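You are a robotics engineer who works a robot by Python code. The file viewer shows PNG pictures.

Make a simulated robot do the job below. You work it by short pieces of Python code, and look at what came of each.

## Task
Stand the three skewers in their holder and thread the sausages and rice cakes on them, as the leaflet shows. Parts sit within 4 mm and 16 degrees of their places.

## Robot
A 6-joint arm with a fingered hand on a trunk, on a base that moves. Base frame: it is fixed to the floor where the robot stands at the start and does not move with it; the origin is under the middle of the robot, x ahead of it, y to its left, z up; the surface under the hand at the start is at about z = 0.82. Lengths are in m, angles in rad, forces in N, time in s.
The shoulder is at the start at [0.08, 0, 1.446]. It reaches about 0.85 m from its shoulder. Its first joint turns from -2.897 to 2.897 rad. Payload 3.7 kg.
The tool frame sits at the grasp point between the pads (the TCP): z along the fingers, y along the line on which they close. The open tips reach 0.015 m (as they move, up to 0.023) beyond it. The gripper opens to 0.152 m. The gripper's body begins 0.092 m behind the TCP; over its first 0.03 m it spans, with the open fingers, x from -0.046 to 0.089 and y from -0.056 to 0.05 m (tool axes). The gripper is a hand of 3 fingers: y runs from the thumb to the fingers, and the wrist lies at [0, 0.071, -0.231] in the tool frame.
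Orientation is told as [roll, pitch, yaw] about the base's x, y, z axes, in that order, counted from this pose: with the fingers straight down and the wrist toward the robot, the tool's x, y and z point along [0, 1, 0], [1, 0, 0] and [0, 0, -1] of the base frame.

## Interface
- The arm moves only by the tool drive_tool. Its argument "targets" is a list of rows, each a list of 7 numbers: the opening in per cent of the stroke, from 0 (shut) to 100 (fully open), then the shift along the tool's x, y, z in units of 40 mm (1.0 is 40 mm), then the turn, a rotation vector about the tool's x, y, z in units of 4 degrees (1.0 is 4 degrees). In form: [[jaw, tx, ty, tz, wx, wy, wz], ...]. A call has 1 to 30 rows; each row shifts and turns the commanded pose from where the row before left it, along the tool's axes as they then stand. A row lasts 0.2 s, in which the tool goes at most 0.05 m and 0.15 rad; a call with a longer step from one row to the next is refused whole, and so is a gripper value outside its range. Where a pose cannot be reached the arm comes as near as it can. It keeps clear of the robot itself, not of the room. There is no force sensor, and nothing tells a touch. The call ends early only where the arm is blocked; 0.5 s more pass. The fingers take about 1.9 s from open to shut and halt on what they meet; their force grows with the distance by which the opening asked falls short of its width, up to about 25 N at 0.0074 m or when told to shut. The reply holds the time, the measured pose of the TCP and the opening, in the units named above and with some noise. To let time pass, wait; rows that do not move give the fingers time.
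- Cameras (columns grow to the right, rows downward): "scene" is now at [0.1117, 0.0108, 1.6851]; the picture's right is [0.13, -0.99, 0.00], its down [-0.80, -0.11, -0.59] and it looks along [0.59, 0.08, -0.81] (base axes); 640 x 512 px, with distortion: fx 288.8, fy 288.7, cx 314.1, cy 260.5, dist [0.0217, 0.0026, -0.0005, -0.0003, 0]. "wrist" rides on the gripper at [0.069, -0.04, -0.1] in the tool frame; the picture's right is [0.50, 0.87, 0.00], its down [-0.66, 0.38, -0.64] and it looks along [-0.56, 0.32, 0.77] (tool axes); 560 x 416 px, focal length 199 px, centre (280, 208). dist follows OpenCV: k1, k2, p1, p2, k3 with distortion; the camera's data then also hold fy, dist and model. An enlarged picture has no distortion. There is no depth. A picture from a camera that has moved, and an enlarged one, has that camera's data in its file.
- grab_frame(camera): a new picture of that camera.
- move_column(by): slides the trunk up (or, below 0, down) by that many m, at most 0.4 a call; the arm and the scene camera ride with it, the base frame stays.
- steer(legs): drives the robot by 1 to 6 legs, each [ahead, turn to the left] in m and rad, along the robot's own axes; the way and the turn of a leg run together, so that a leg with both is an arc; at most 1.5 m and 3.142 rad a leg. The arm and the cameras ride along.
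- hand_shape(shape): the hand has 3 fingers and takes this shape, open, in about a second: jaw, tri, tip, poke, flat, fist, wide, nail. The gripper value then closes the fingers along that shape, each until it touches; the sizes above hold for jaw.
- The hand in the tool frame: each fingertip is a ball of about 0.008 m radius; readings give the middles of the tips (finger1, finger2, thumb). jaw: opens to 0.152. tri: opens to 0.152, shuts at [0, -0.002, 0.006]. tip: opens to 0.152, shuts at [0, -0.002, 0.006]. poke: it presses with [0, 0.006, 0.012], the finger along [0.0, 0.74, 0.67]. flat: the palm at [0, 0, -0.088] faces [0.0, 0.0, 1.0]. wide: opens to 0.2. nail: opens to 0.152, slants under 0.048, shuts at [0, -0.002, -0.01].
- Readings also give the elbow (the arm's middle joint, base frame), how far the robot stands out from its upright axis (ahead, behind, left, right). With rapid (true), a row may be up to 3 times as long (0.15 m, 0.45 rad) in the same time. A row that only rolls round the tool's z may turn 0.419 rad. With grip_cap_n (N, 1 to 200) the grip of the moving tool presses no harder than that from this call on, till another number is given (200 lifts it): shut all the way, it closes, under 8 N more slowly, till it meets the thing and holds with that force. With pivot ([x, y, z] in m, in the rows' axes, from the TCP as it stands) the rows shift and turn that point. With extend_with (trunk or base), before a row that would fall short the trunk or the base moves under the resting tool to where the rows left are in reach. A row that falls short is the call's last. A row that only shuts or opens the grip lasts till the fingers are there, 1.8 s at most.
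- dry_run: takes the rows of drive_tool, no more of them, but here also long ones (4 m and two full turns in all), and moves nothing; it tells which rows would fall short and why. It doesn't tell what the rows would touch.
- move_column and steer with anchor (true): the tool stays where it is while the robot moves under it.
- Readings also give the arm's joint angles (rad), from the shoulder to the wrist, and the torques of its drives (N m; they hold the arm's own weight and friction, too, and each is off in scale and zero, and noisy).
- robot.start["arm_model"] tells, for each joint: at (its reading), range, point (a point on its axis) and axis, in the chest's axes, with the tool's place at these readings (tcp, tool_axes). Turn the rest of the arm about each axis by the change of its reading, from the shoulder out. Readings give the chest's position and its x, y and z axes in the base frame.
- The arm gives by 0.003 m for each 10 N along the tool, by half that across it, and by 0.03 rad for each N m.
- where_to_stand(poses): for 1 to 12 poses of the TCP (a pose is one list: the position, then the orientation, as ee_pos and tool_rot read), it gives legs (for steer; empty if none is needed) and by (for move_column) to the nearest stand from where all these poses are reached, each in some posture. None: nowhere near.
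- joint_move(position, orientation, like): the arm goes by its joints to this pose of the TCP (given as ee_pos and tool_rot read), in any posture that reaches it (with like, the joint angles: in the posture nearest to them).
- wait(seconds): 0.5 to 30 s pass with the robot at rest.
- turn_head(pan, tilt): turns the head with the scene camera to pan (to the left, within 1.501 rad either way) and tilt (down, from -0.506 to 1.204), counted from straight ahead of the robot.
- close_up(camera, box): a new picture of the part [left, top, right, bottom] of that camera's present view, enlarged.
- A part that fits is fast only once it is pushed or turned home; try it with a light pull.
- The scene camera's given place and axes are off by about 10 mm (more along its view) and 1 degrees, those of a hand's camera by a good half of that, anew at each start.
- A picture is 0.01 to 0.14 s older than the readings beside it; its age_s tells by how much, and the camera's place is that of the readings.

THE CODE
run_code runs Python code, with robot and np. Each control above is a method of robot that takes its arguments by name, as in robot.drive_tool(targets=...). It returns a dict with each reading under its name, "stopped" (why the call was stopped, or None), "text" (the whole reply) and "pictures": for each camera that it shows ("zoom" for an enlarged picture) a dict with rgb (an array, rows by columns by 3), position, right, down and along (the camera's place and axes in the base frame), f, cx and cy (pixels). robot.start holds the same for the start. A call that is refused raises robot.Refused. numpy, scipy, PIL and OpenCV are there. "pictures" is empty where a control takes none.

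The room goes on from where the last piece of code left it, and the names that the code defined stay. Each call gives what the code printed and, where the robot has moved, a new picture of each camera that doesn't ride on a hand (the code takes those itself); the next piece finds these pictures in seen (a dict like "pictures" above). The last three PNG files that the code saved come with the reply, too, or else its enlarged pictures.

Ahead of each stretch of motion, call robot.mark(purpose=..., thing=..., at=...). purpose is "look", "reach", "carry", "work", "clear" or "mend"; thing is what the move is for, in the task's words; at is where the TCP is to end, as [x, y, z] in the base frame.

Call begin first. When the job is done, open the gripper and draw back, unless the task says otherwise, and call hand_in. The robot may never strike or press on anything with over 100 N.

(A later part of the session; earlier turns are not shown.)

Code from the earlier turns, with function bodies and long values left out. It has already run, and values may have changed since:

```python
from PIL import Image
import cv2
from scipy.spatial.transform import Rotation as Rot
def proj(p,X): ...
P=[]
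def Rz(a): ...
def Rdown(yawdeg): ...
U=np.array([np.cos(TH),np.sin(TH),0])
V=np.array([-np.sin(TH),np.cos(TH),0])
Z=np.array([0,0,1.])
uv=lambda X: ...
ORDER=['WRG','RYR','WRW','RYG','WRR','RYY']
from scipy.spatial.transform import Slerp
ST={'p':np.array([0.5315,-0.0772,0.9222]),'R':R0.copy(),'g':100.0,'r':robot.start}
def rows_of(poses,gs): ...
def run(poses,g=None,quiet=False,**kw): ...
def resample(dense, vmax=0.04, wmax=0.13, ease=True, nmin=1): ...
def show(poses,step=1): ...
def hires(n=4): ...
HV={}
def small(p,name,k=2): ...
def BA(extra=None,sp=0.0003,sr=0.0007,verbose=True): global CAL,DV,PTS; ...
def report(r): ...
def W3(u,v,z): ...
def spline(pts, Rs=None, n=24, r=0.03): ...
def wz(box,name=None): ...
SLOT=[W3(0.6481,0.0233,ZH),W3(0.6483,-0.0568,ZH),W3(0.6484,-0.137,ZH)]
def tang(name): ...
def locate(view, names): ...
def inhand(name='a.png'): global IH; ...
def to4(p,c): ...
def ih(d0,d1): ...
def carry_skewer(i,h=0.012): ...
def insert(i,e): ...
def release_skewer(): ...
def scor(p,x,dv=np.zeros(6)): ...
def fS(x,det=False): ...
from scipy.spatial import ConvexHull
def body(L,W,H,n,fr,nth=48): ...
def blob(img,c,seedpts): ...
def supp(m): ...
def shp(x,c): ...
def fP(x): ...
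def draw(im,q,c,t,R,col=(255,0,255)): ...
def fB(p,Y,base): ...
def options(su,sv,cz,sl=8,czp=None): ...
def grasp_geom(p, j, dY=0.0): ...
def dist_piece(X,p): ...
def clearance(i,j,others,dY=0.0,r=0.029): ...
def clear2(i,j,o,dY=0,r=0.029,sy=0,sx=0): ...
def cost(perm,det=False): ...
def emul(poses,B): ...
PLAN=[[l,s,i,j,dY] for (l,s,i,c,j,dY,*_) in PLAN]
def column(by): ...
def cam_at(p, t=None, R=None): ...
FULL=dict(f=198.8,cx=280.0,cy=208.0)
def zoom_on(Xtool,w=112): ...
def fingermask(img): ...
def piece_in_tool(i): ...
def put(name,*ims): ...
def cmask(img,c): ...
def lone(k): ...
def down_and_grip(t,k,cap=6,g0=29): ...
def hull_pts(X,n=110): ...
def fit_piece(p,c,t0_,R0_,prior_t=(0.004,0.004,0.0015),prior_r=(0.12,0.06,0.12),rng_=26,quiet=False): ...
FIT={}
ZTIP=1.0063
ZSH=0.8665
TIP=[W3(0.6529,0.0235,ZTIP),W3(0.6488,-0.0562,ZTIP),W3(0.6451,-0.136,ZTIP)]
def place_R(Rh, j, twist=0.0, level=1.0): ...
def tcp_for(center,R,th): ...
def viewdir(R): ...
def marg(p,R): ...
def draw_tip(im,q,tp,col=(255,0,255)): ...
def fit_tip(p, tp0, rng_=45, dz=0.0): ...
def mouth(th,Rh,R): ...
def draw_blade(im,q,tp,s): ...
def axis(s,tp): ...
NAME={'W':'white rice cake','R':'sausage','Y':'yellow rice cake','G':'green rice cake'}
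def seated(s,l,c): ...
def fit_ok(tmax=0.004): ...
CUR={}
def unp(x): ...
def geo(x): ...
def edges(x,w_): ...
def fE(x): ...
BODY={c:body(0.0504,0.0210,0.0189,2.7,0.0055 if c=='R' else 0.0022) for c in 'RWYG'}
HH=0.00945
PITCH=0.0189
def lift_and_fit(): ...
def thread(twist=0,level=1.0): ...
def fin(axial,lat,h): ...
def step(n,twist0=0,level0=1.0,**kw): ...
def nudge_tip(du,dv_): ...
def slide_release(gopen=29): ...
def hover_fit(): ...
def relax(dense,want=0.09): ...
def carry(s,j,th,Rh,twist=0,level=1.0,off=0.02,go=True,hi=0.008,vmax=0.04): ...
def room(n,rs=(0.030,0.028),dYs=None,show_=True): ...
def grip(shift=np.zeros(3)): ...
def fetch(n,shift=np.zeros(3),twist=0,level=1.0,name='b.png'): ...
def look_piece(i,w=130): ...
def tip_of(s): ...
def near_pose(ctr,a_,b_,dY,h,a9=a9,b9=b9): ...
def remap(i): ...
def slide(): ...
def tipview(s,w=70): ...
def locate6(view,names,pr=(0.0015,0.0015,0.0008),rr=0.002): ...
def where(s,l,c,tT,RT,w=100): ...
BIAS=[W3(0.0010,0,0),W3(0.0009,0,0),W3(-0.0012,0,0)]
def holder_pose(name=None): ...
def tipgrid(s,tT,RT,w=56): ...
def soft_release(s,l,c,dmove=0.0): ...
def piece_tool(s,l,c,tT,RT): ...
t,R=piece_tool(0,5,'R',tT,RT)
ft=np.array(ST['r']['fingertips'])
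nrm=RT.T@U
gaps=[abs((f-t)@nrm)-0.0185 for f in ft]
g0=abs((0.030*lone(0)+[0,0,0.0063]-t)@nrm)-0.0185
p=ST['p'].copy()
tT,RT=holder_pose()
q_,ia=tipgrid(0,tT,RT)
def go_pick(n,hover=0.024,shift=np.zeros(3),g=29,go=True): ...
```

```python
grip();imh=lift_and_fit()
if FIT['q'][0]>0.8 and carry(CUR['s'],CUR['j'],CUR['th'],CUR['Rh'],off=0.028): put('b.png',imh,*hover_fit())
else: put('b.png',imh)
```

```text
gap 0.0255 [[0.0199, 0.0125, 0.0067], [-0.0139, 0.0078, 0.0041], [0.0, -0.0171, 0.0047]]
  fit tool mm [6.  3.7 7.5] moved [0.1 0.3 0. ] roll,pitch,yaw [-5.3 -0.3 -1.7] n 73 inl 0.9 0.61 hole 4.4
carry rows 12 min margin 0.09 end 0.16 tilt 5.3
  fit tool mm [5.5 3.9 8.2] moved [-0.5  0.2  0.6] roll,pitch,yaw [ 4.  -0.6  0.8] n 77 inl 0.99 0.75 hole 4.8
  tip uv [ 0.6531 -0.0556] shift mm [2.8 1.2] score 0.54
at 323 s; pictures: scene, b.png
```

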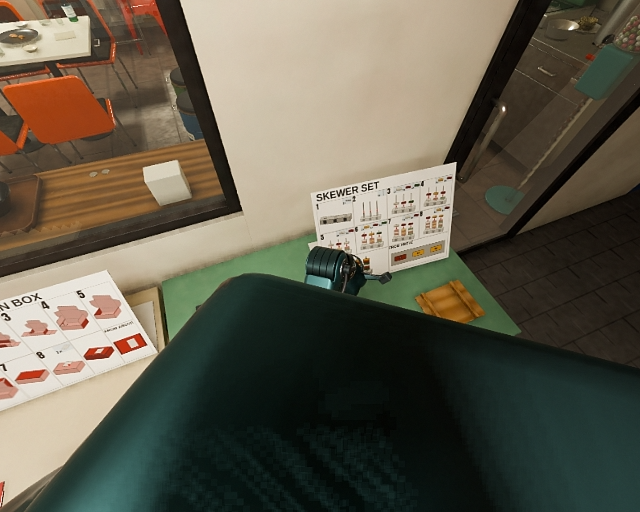

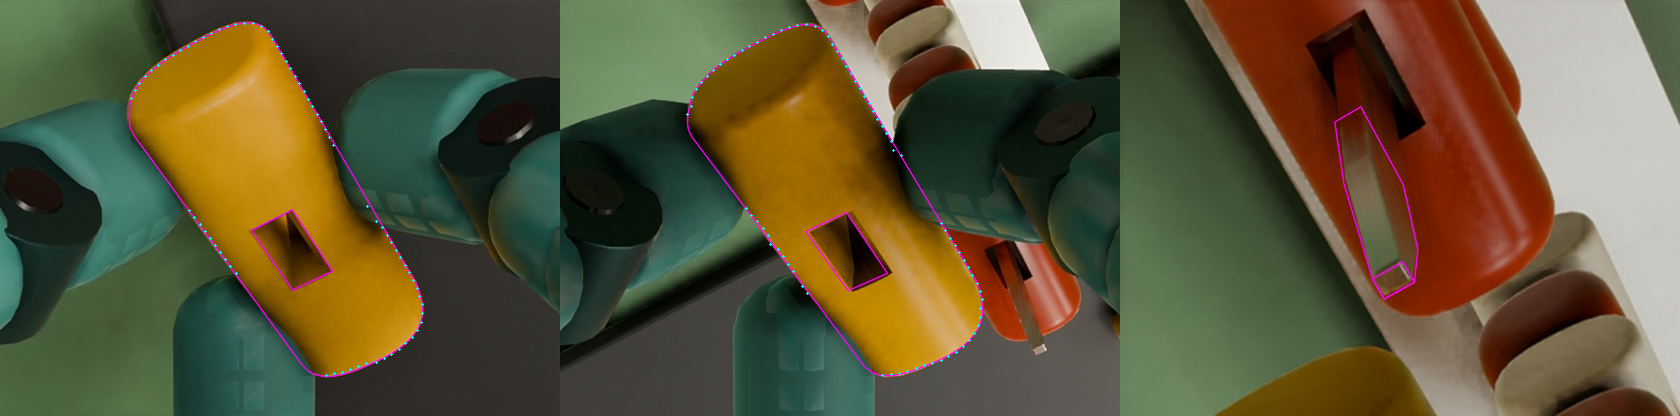

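```python
tT,RT=holder_pose();q0_,i0=tipgrid(0,tT,RT);q1_,i1=tipgrid(1,tT,RT);put('c.png',i0,i1)
CUR['Rh']=CUR['Rh']@Rot.from_rotvec([np.radians(-2),0,0]).as_matrix();CUR['th']=CUR['th']+np.array([0.00025,-0.0001,-0.0003])
BIAS[1]=W3(-0.0012,0,0)
im=thread()
if CUR['ok']:
    slide();tT,RT=holder_pose();q_,ia=tipgrid(1,tT,RT);put('a.png',ia,where(1,5,'Y',tT,RT,112))
else: put('a.png',im)
```

```text
holder fit: pts [24, 0, 14, 0] med 0.13 true-cmd uvz [-1.   0.5 -1.1] rot [0.   0.01 0.  ]
  thread margins [0.16 0.14 0.13 0.13 0.13 0.13 0.14 0.14 0.15 0.15]
  fit tool mm [5.8 3.8 7.9] moved [-0.  0.  0.] roll,pitch,yaw [ 2.7  2.4 -1. ] n 79 inl 0.92 0.82 hole 4.8
t 326.5 stop None uvz [ 0.6544 -0.0569] 0.9781 err uvz mm [-0.1  0.   0.4] rot err [ 0.02  0.16 -0.14] gap 0.0246 chest 1.4779
  q [1.607, 0.148, 0.0, 1.801, -0.26, -1.318, -2.85] tips [[0.0199, 0.0125, 0.0067], [-0.0144, 0.0074, 0.0049], [0.0, -0.0171, 0.0047]]
  holder fit: pts [32, 0, 0, 1] med 0.06 true-cmd uvz [0.3 0.3 0.3] rot [ 0.   -0.    0.01]
1 5 off uvz mm [-1.1 -0.2  1. ] at nominal z [-0.8  0.5] ang [-0.4  0.1 -1.8] [0.86 0.79]
at 326 s; pictures: scene, c.png, a.png
```

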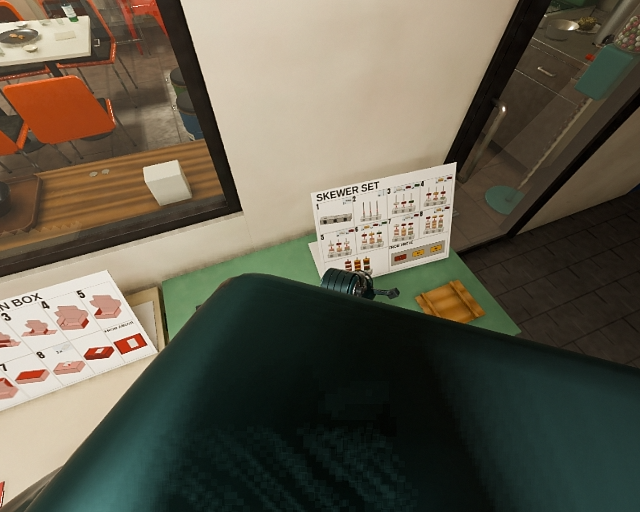

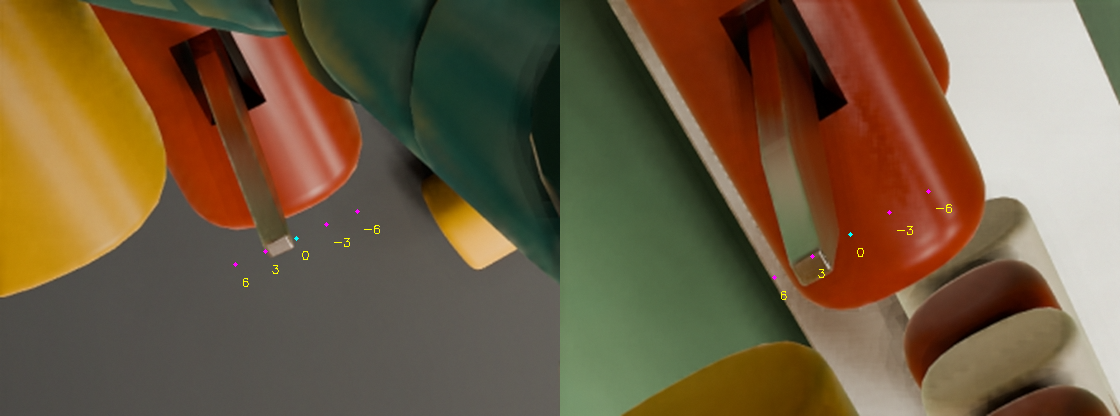

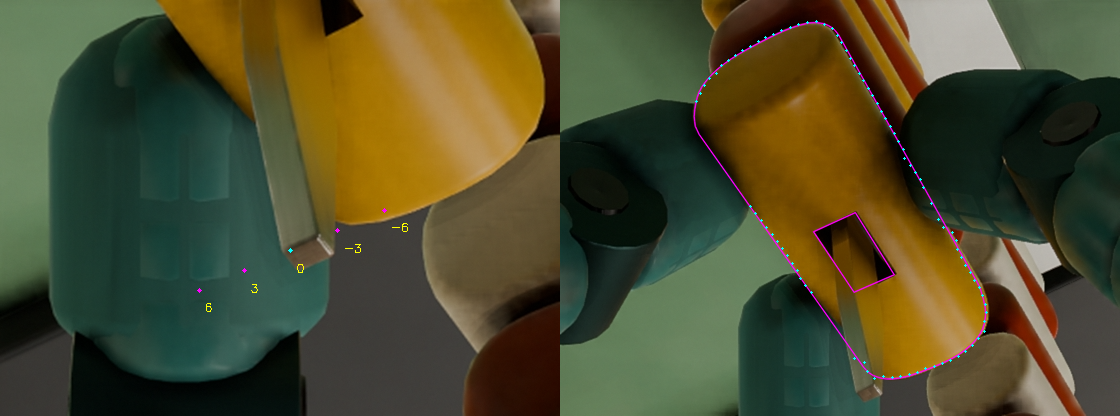

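```python
tT,RT=soft_release(1,5,'Y',0.0005)
```

```text
holder fit: pts [29, 0, 0, 0] med 0.01 true-cmd uvz [ 1.3  0.5 -0. ] rot [ 0. -0.  0.]
1 5 off uvz mm [-0.7 -0.1  1. ] at nominal z [-0.4  0.5] ang [-0.3  3.2 -0.8] [0.99 0.61]
at 328 s; pictures: scene, a.png
```

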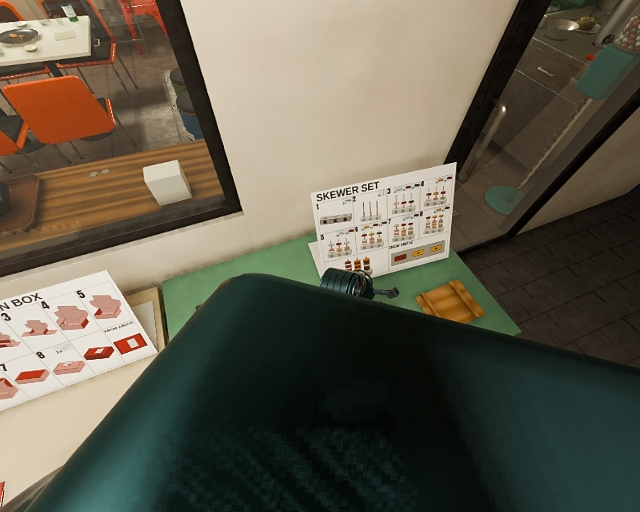

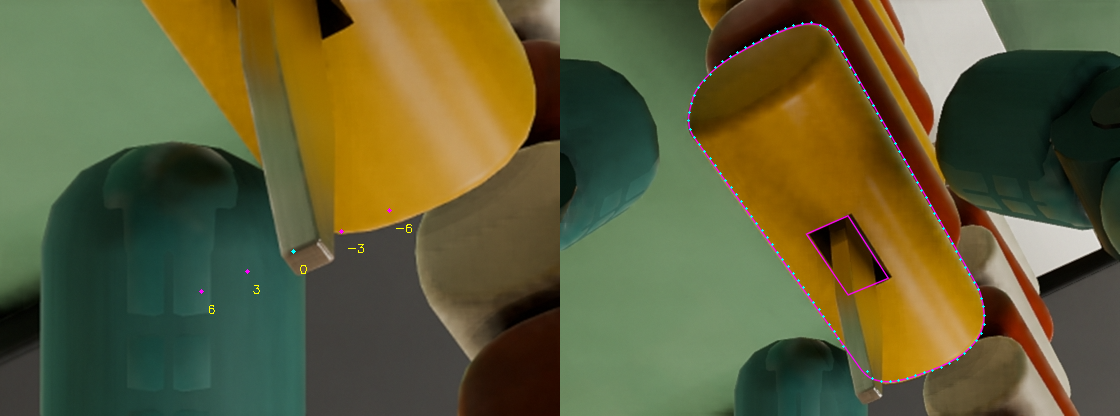

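```python
def fit_ok(tmax=0.004):
    a_,b_,x=FIT['q'];return a_>0.75 and b_>0.4 and np.abs(x[:3]).max()<tmax
TIP[1]=np.r_[SLOT[1][:2],ZTIP];TIP[2]=np.r_[SLOT[2][:2],ZTIP]-0.004*U
fetch(17)
```

```text
pick 16 rows 13 min margin 0.06
  fit tool mm [-6.5  5.1 31.6] moved [-0.7  1.7  0. ] roll,pitch,yaw [-0.5  1.2  1.3] n 86 inl 1.0 0.96 hole 4.8
  gap 0.0235 [[0.0132, 0.0077, 0.0045], [-0.0219, 0.0115, 0.0069], [0.0004, -0.0161, 0.0053]]
  fit tool mm [-8.2  5.1  8.2] moved [-2.3  1.7  0.7] roll,pitch,yaw [-6.2  1.7 -2.7] n 50 inl 0.94 0.64 hole 4.8
carry rows 16 min margin 0.18 end 0.33 tilt 6.5
  fit tool mm [-8.8  5.2  9. ] moved [-0.6  0.1  0.8] roll,pitch,yaw [-1.2 -1.1  0.6] n 53 inl 0.91 0.61 hole 4.3
  tip uv [ 0.6412 -0.1379] shift mm [-3.2 -0.9] score 0.36
at 338 s; pictures: scene, b.png
```

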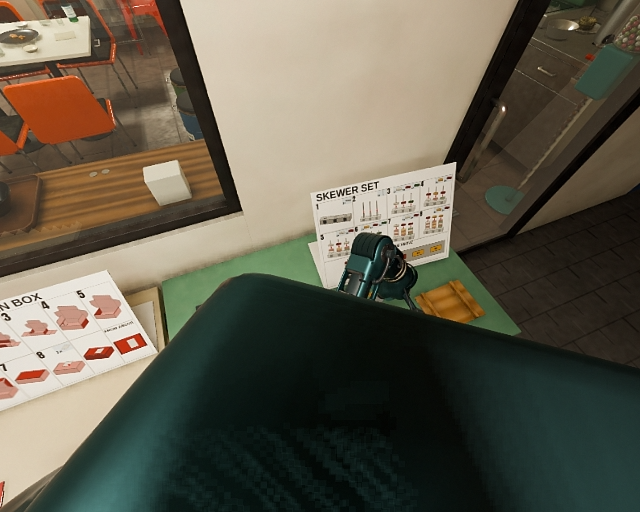

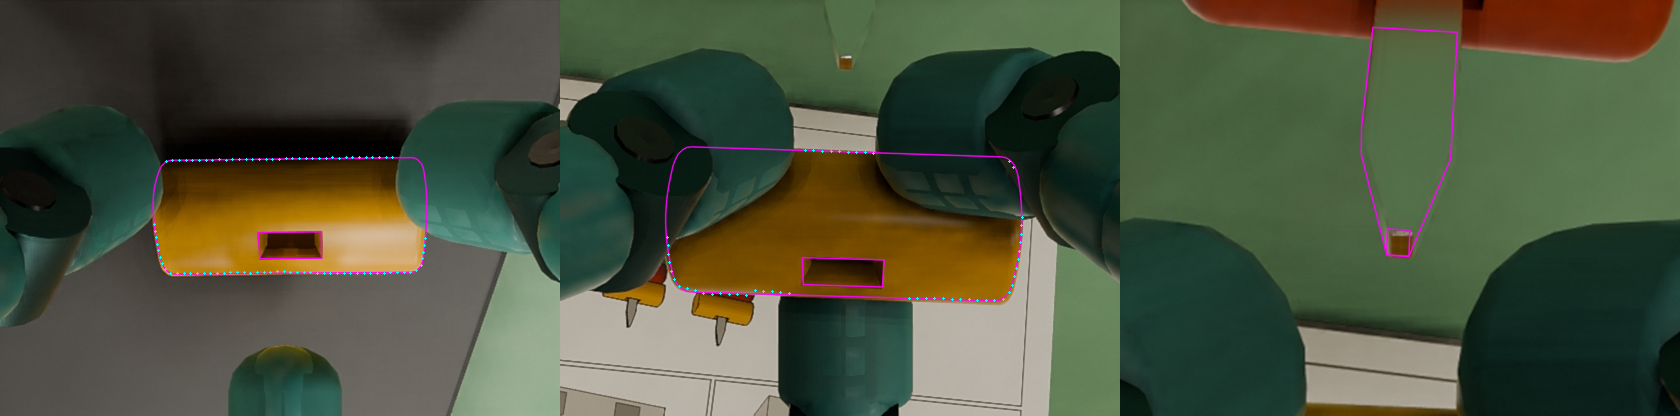

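```python
CUR['th']=np.array([-0.0084,0.0051,0.0084]);CUR['Rh']=CUR['Rh']@Rot.from_rotvec([np.radians(1.2),0,0]).as_matrix()
BIAS[2]=W3(0.0008,0,0)
im=thread()
if CUR['ok']:
    slide();tT,RT=holder_pose();q_,ia=tipgrid(2,tT,RT);put('a.png',ia,where(2,5,'Y',tT,RT,112))
else: put('a.png',im)
```

```text
thread margins [0.33 0.32 0.32 0.33 0.34 0.35 0.36 0.38 0.4 ]
  fit tool mm [-8.6  5.1  8.7] moved [-0.2 -0.   0.3] roll,pitch,yaw [-0.9  0.   0.4] n 49 inl 0.84 0.64 hole 4.6
t 341.4 stop None uvz [ 0.6398 -0.1389] 0.978 err uvz mm [ 1.3 -1.4 -0.3] rot err [-0.1   0.09 -0.17] gap 0.0235 chest 1.4778
  q [1.733, 0.342, 0.0, 1.522, -0.583, -1.536, -1.951] tips [[0.0132, 0.0077, 0.0045], [-0.0219, 0.0115, 0.0069], [0.0004, -0.0161, 0.0053]]
  holder fit: pts [56, 0, 1, 6] med 0.02 true-cmd uvz [ 2.1 -1.1 -0.2] rot [-0.02 -0.01  0.05]
2 5 off uvz mm [ 2.6 -1.2  0.2] at nominal z [ 2.8 -1.2] ang [-0.3  2.3 -0. ] [0.96 0.61]
at 341 s; pictures: scene, a.png
```

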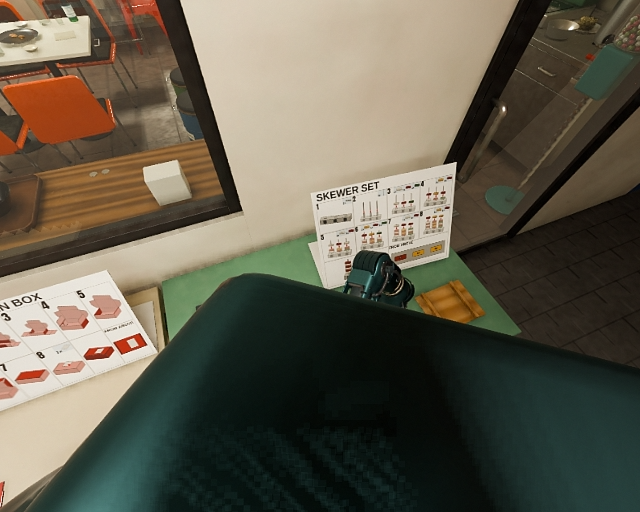

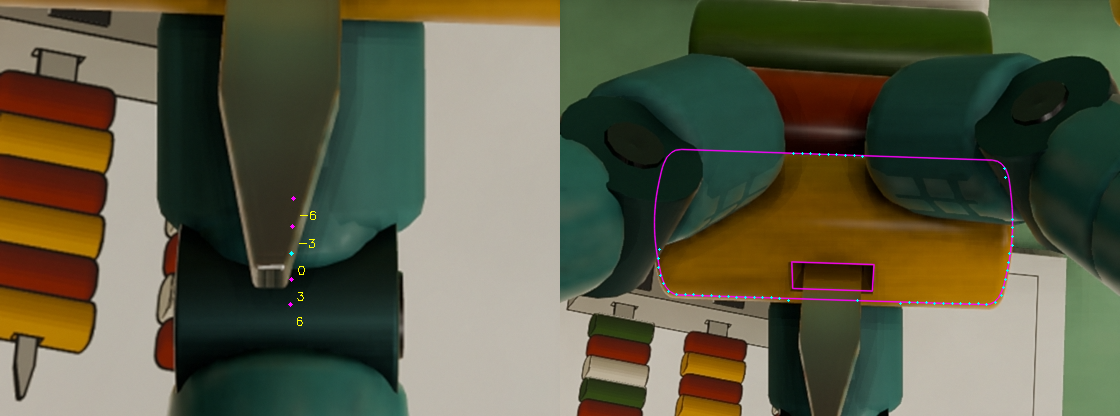

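```python
p=ST['p'].copy();d=W3(-0.0025,0.0012,0)
run([(p+d*0.5,ST['R'])],quiet=True) if False else None
robot.mark(purpose='clear',thing='yellow rice cake',at=[*ST['p'][:2],1.05])
run([(p+d*x,ST['R']) for x in(0.5,1,1,1,1)],[0,0,0,0,29],grip_cap_n=1.0,quiet=True)
tT,RT=holder_pose();q_,ia=tipgrid(2,tT,RT);put('a.png',ia,where(2,5,'Y',tT,RT,112))
w_=wz([200,90,560,330],'b.png')
```

```text
holder fit: pts [58, 0, 0, 6] med 0.0 true-cmd uvz [ 1.7 -0.9 -0.2] rot [-0.01 -0.01 -0.  ]
2 5 off uvz mm [-2.8 -0.9  0.1] at nominal z [-2.7 -0.9] ang [-0.   0.1  0.2] [0.96 0.5 ]
at 343 s; pictures: scene, a.png, b.png
```

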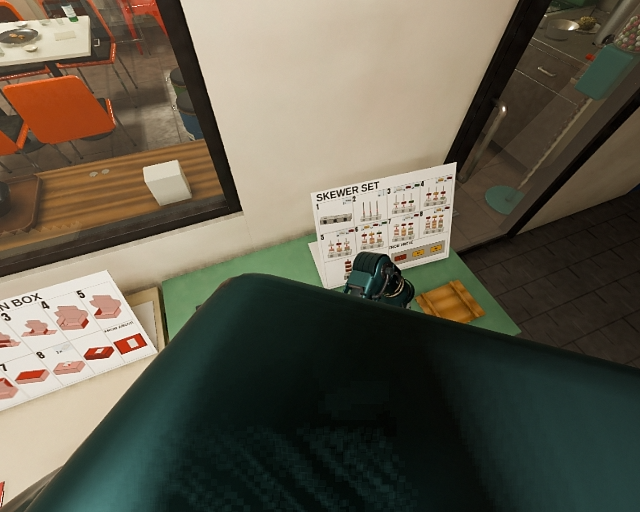

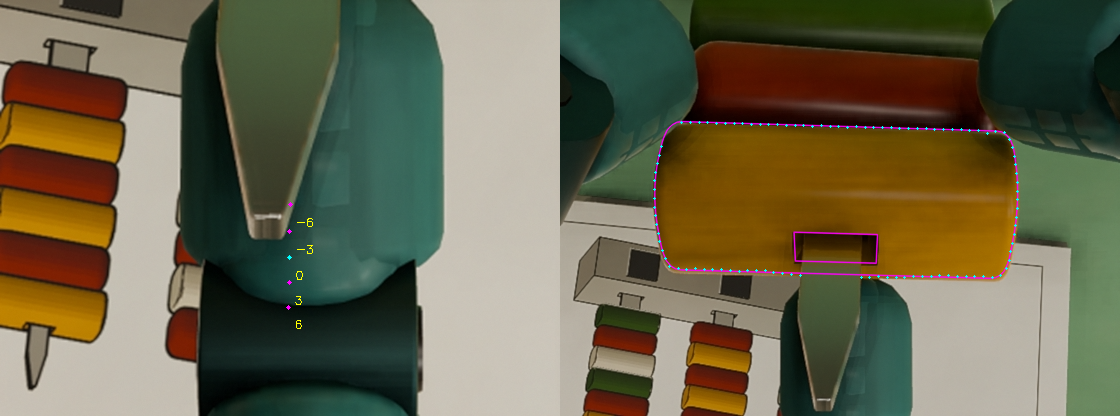

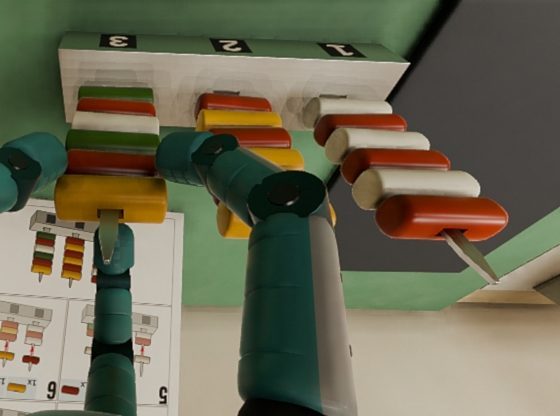

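```python
p0=ST['p'];u0,v0=uv(p0);RE=Rot.from_rotvec(-V*np.radians(20)).as_matrix()@Rdown(80);pe=W3(0.525,-0.10,1.035)
sl=Slerp([0,1],Rot.from_matrix([ST['R'],RE]))
path=resample(spline([p0+0.028*Z,W3(u0,v0,1.048),W3(0.58,-0.12,1.048),pe],[sl(x).as_matrix() for x in(0,0.1,0.6,1)],r=0.022),vmax=0.025,wmax=0.1)
gs=[29 if p[2]<1.04 and uv(p)[0]>0.62 else min(100,29+(u0-uv(p)[0])/0.115*71) for p,R in path];gs[-1]=100
print(np.round([marg(*x) for x in path],2),np.round(gs))
low=[min(((p+R@(lone(m)*(g/100*0.152+0.016)/2+[0,0,0.0063]))[2]-0.009) for m in range(3)) for (p,R),g in zip(path,gs)];print(np.round(low,3),np.round([uv(p)[0] for p,R in path],3))
d=robot.dry_run(targets=rows_of(path,gs))['text'].split('\n')[0];print(d)
if 'every row' in d:
    robot.mark(purpose='clear',thing='skewer set',at=pe.tolist())
    run(path,gs,grip_cap_n=200);HV['fin']=hires();small(HV['fin'],'a.png')
```

```text
[0.43 0.36 0.3  0.29 0.31 0.33 0.37 0.41 0.4 ] [ 29.  29.  29.  39.  53.  67.  80.  93. 100.]
[0.973 0.996 1.019 1.029 1.027 1.022 1.014 1.006 1.002] [0.636 0.636 0.636 0.62  0.597 0.575 0.554 0.532 0.525]
every row is in reach
t 345.4 stop None uvz [ 0.5265 -0.0989] 1.0351 err uvz mm [1.5 1.1 0.1] rot err [ 0.15  0.15 -0.08] gap 0.1057 chest 1.4778
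  q [2.11, 0.031, 0.0, 2.155, -0.18, -1.569, -2.337] tips [[0.0534, 0.0311, 0.0076], [-0.0533, 0.0312, 0.0075], [-0.0005, -0.0624, 0.0075]]
at 346 s; pictures: scene, a.png
```

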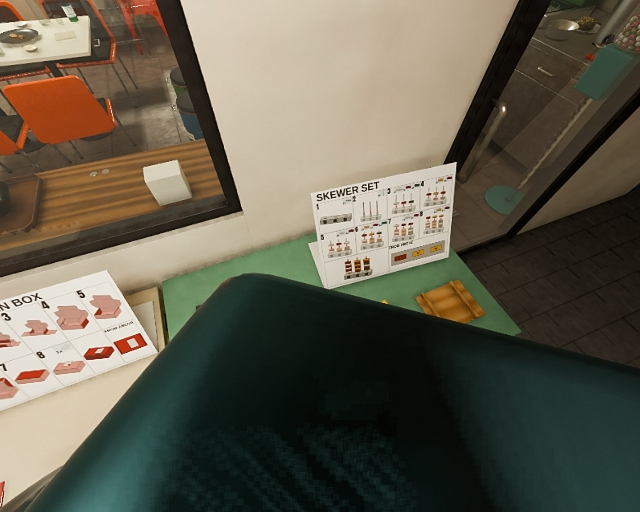

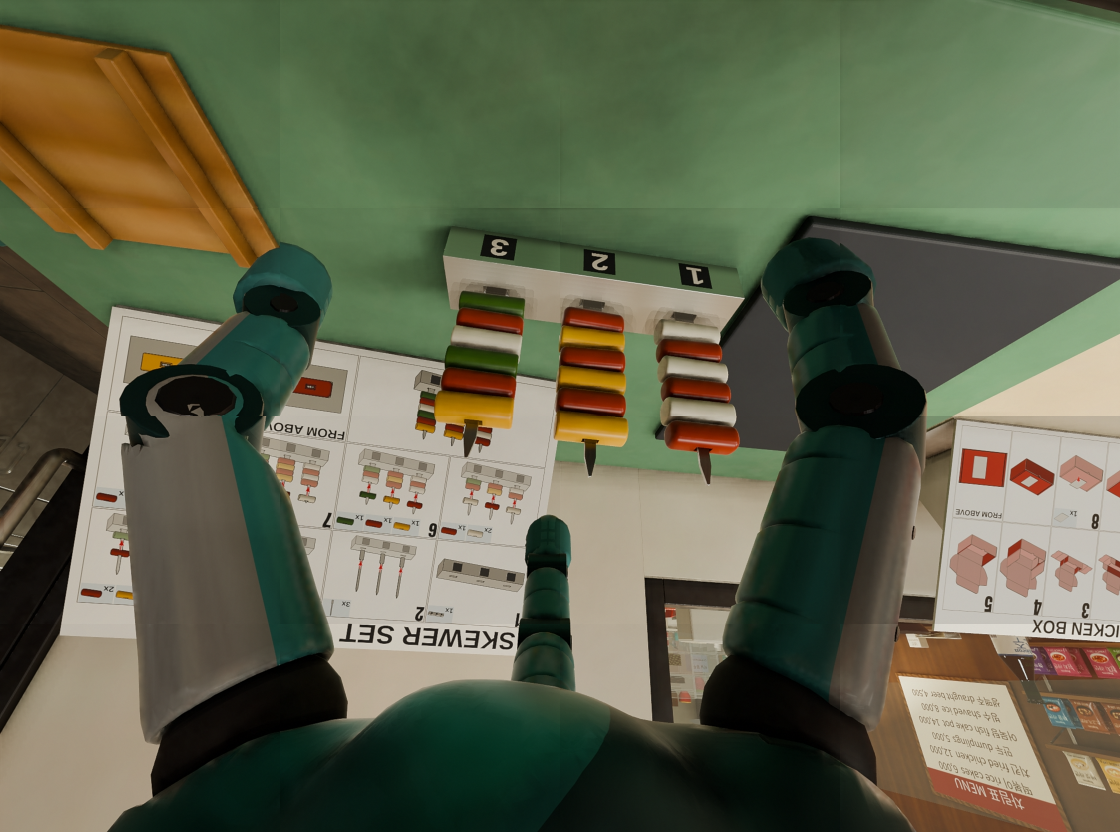

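```python
r=robot.wait(seconds=3.0);ST['r']=r;report(r)
tT,RT=holder_pose()
outs=[]
for s in range(3):
    pt=zoom_on(RT.T@(np.r_[SLOT[s][:2],0.945]-tT),150);q=cam_at(pt,tT,RT);im=np.ascontiguousarray(pt['rgb']).copy()
    for l in range(6):
        X=proj(q,BODY[ORDER[l][s]]@Rz(np.radians(101.8)).T+np.r_[SLOT[s][:2],ZSH+HH+l*PITCH]);cv2.polylines(im,[(X[ConvexHull(X).vertices]*16).astype(np.int32)],True,(255,0,255),1,cv2.LINE_AA,4)
    draw_tip(im,q,np.r_[SLOT[s][:2],ZTIP]);c=int(proj(q,np.r_[SLOT[s][:2],0.945])[0]);outs.append(cv2.resize(im[::-1,::-1][:,560-c-110:560-c+110],None,fx=2,fy=2,interpolation=cv2.INTER_CUBIC))
put('a.png',*outs)
put('b.png',*[where(s,5,ORDER[5][s],tT,RT,70) for s in range(3)])
Image.fromarray(np.ascontiguousarray(wz([190,95,400,255])['rgb'][::-1,::-1])).save('c.png')
```

```text
t 348.9 stop None uvz [ 0.5265 -0.0986] 1.0352 err uvz mm [1.5 1.4 0.2] rot err [ 0.17  0.19 -0.11] gap 0.1515 chest 1.4778
  q [2.108, 0.031, 0.0, 2.155, -0.182, -1.571, -2.335] tips [[0.0732, 0.042, 0.006], [-0.0737, 0.0423, 0.0058], [0.0008, -0.0836, 0.006]]
  holder fit: pts [59, 13, 10, 9] med 0.05 true-cmd uvz [ 3.6  0.7 -1.6] rot [-0.01  0.01  0.01]
0 5 off uvz mm [ 1.3 -0.9  1.3] at nominal z [3.5 0.3] ang [-1.   1.  -2.6] [0.97 0.93]
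1 5 off uvz mm [10.3  1.1 -1.4] at nominal z [7.8 0.6] ang [2.8 0.9 4.4] [0.87 0.96]
2 5 off uvz mm [-0.7  0.  -0.7] at nominal z [-2.   0.2] ang [-0.2 -2.9 -0.8] [1.   0.71]
at 349 s; pictures: scene, a.png, b.png, c.png
```

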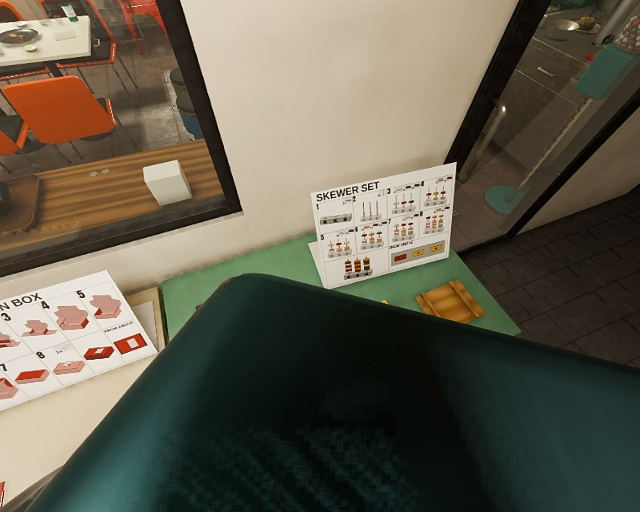

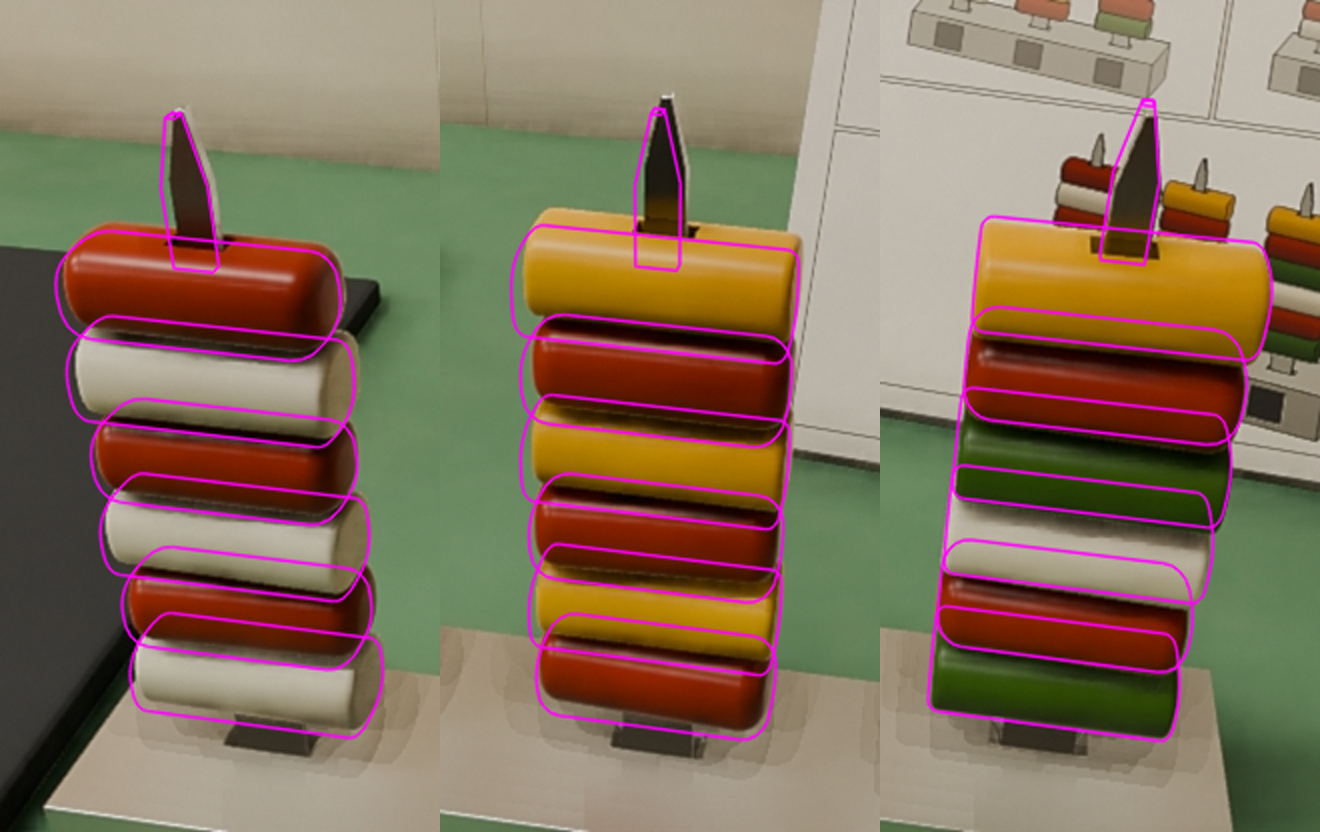

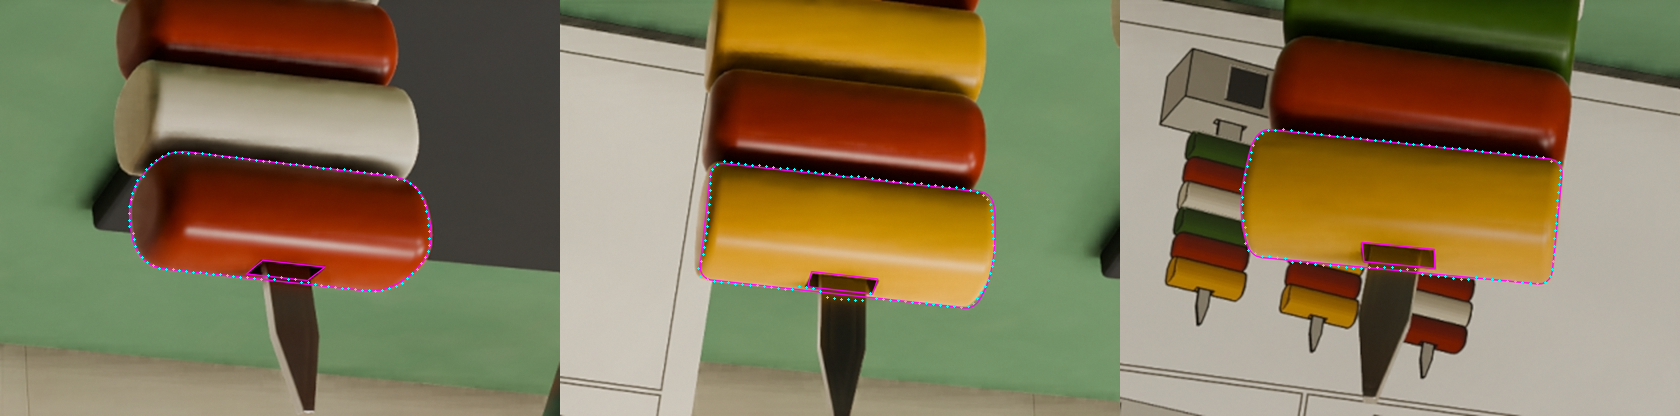

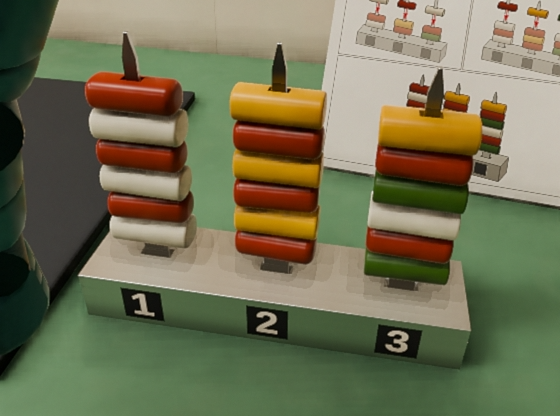

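```python
TV=[];ims=[]
for s in range(3):
    pt=zoom_on(RT.T@(np.r_[SLOT[s][:2],ZTIP-0.004]-tT),24);TV.append(pt);im=np.ascontiguousarray(pt['rgb']).copy();q=cam_at(pt,tT,RT)
    for du in(-6,-3,0,3,6):
        c=proj(q,np.r_[SLOT[s][:2],ZTIP]+U*du/1000);cv2.circle(im,tuple(int(round(x)) for x in c),2,(255,0,255) if du else (0,255,255),-1);cv2.putText(im,str(du),(int(c[0])+60,int(c[1])+4),0,0.45,(255,255,0),1)
    ims.append(im)
put('a.png',*ims);print(TV[0]['f'])
```

```text
3181.3
at 349 s; pictures: a.png
```

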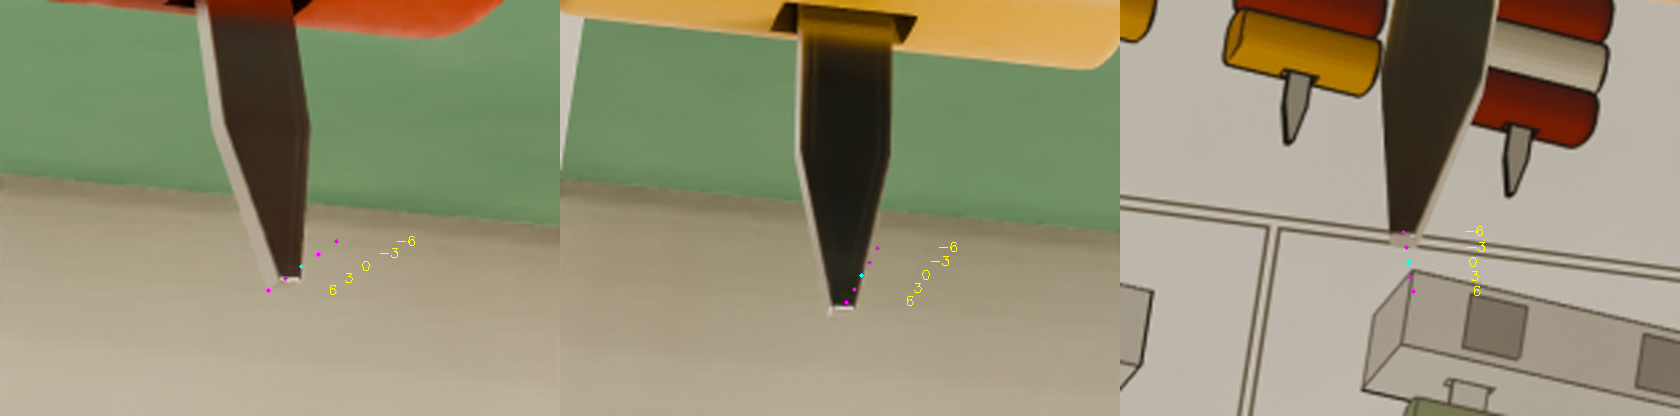

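```python
BOX=[]
for s in range(3):
    c=proj(cam_at(FULL,tT,RT),np.r_[SLOT[s][:2],ZTIP-0.008]);BOX.append([int(c[0]-18),int(c[1]-13),int(c[0]+18),int(c[1]+14)])
c=proj(cam_at(FULL,tT,RT),PTS['l2TL']);BOX.append([int(c[0]-18),int(c[1]-13),int(c[0]+18),int(c[1]+14)])
def snap(): return [np.ascontiguousarray(wz(b_)['rgb']) for b_ in BOX]
def flow(A,B):
    out=[]
    for a_,b_ in zip(A,B):
        g=lambda x:cv2.GaussianBlur(cv2.cvtColor(x,cv2.COLOR_RGB2GRAY).astype(np.float32),(0,0),1.5);ga,gb=g(a_),g(b_)
        r_=cv2.matchTemplate(gb,ga[130:350,215:345],cv2.TM_CCOEFF_NORMED);y,x=np.unravel_index(r_.argmax(),r_.shape);out.append((int(x-215),int(y-130)))
    return out
S0_=snap();SN=[S0_]
for k_ in range(3):
    r=robot.wait(seconds=6.0);ST['r']=r;SN.append(snap());print(r['time'],flow(S0_,SN[-1]))
Image.fromarray(np.vstack([np.hstack([x[:,130:430] for x in S_]) for S_ in(SN[0],SN[-1])])).save('a.png')
```

```text
354.9 [(0, 0), (0, 0), (0, 0), (0, 0)]
360.9 [(0, 0), (0, 0), (0, 0), (0, 0)]
366.9 [(0, 0), (0, 0), (0, 0), (0, 0)]
at 367 s; pictures: scene, a.png
```

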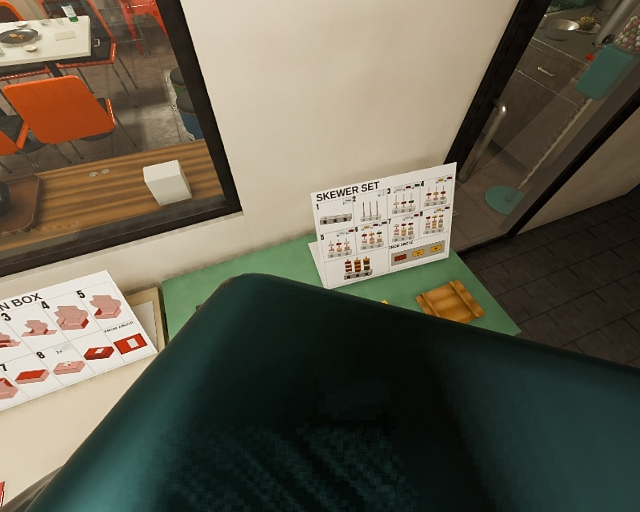

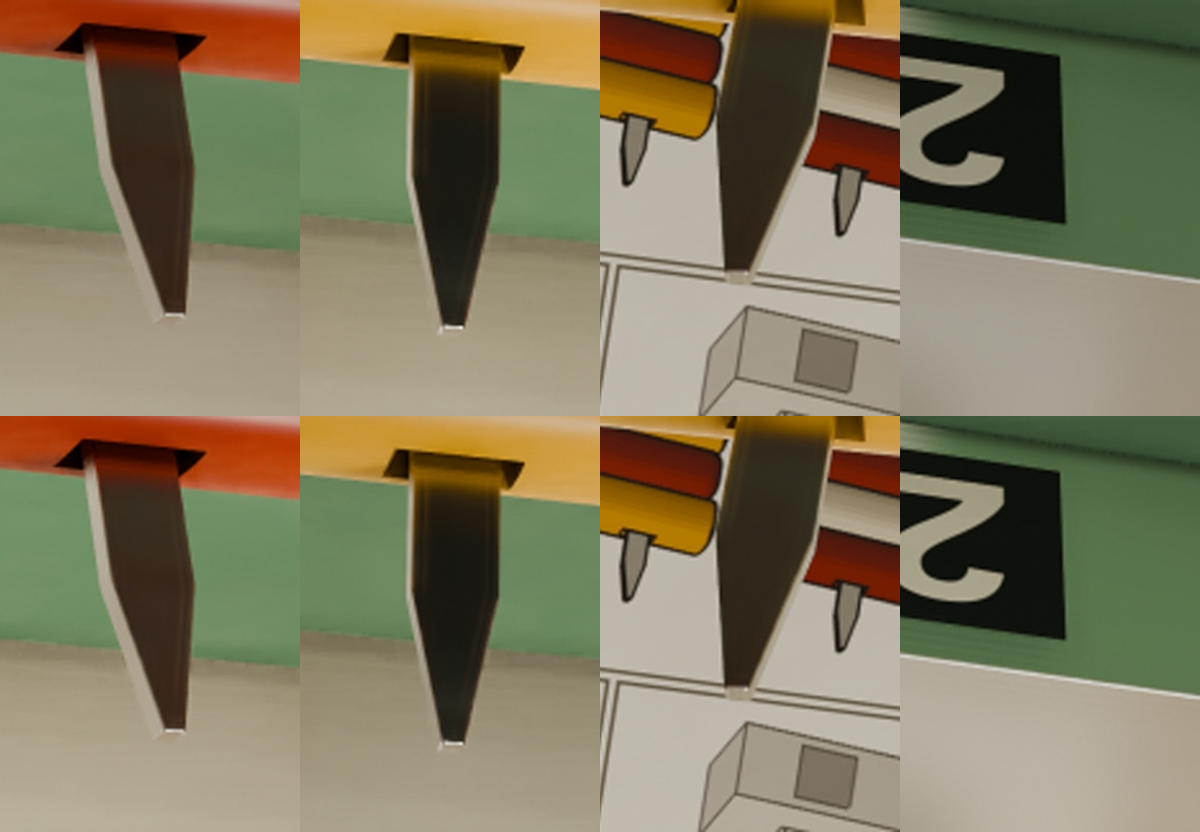

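```python
p=hires(); small(p,'a.png',2)
tT,RT=holder_pose()
ims=[tipgrid(s,tT,RT)[1] for s in range(3)]
put('b.png',*ims)
print(cam_at(FULL,tT,RT)['position'], uv(cam_at(FULL,tT,RT)['position']))
```

```text
  holder fit: pts [59, 13, 10, 10] med 0.01 true-cmd uvz [ 3.7  0.7 -1.7] rot [-0.01  0.01  0.01]
[ 0.4253 -0.0225  1.1029] [ 0.4121 -0.1075]
at 367 s; pictures: a.png, b.png
```

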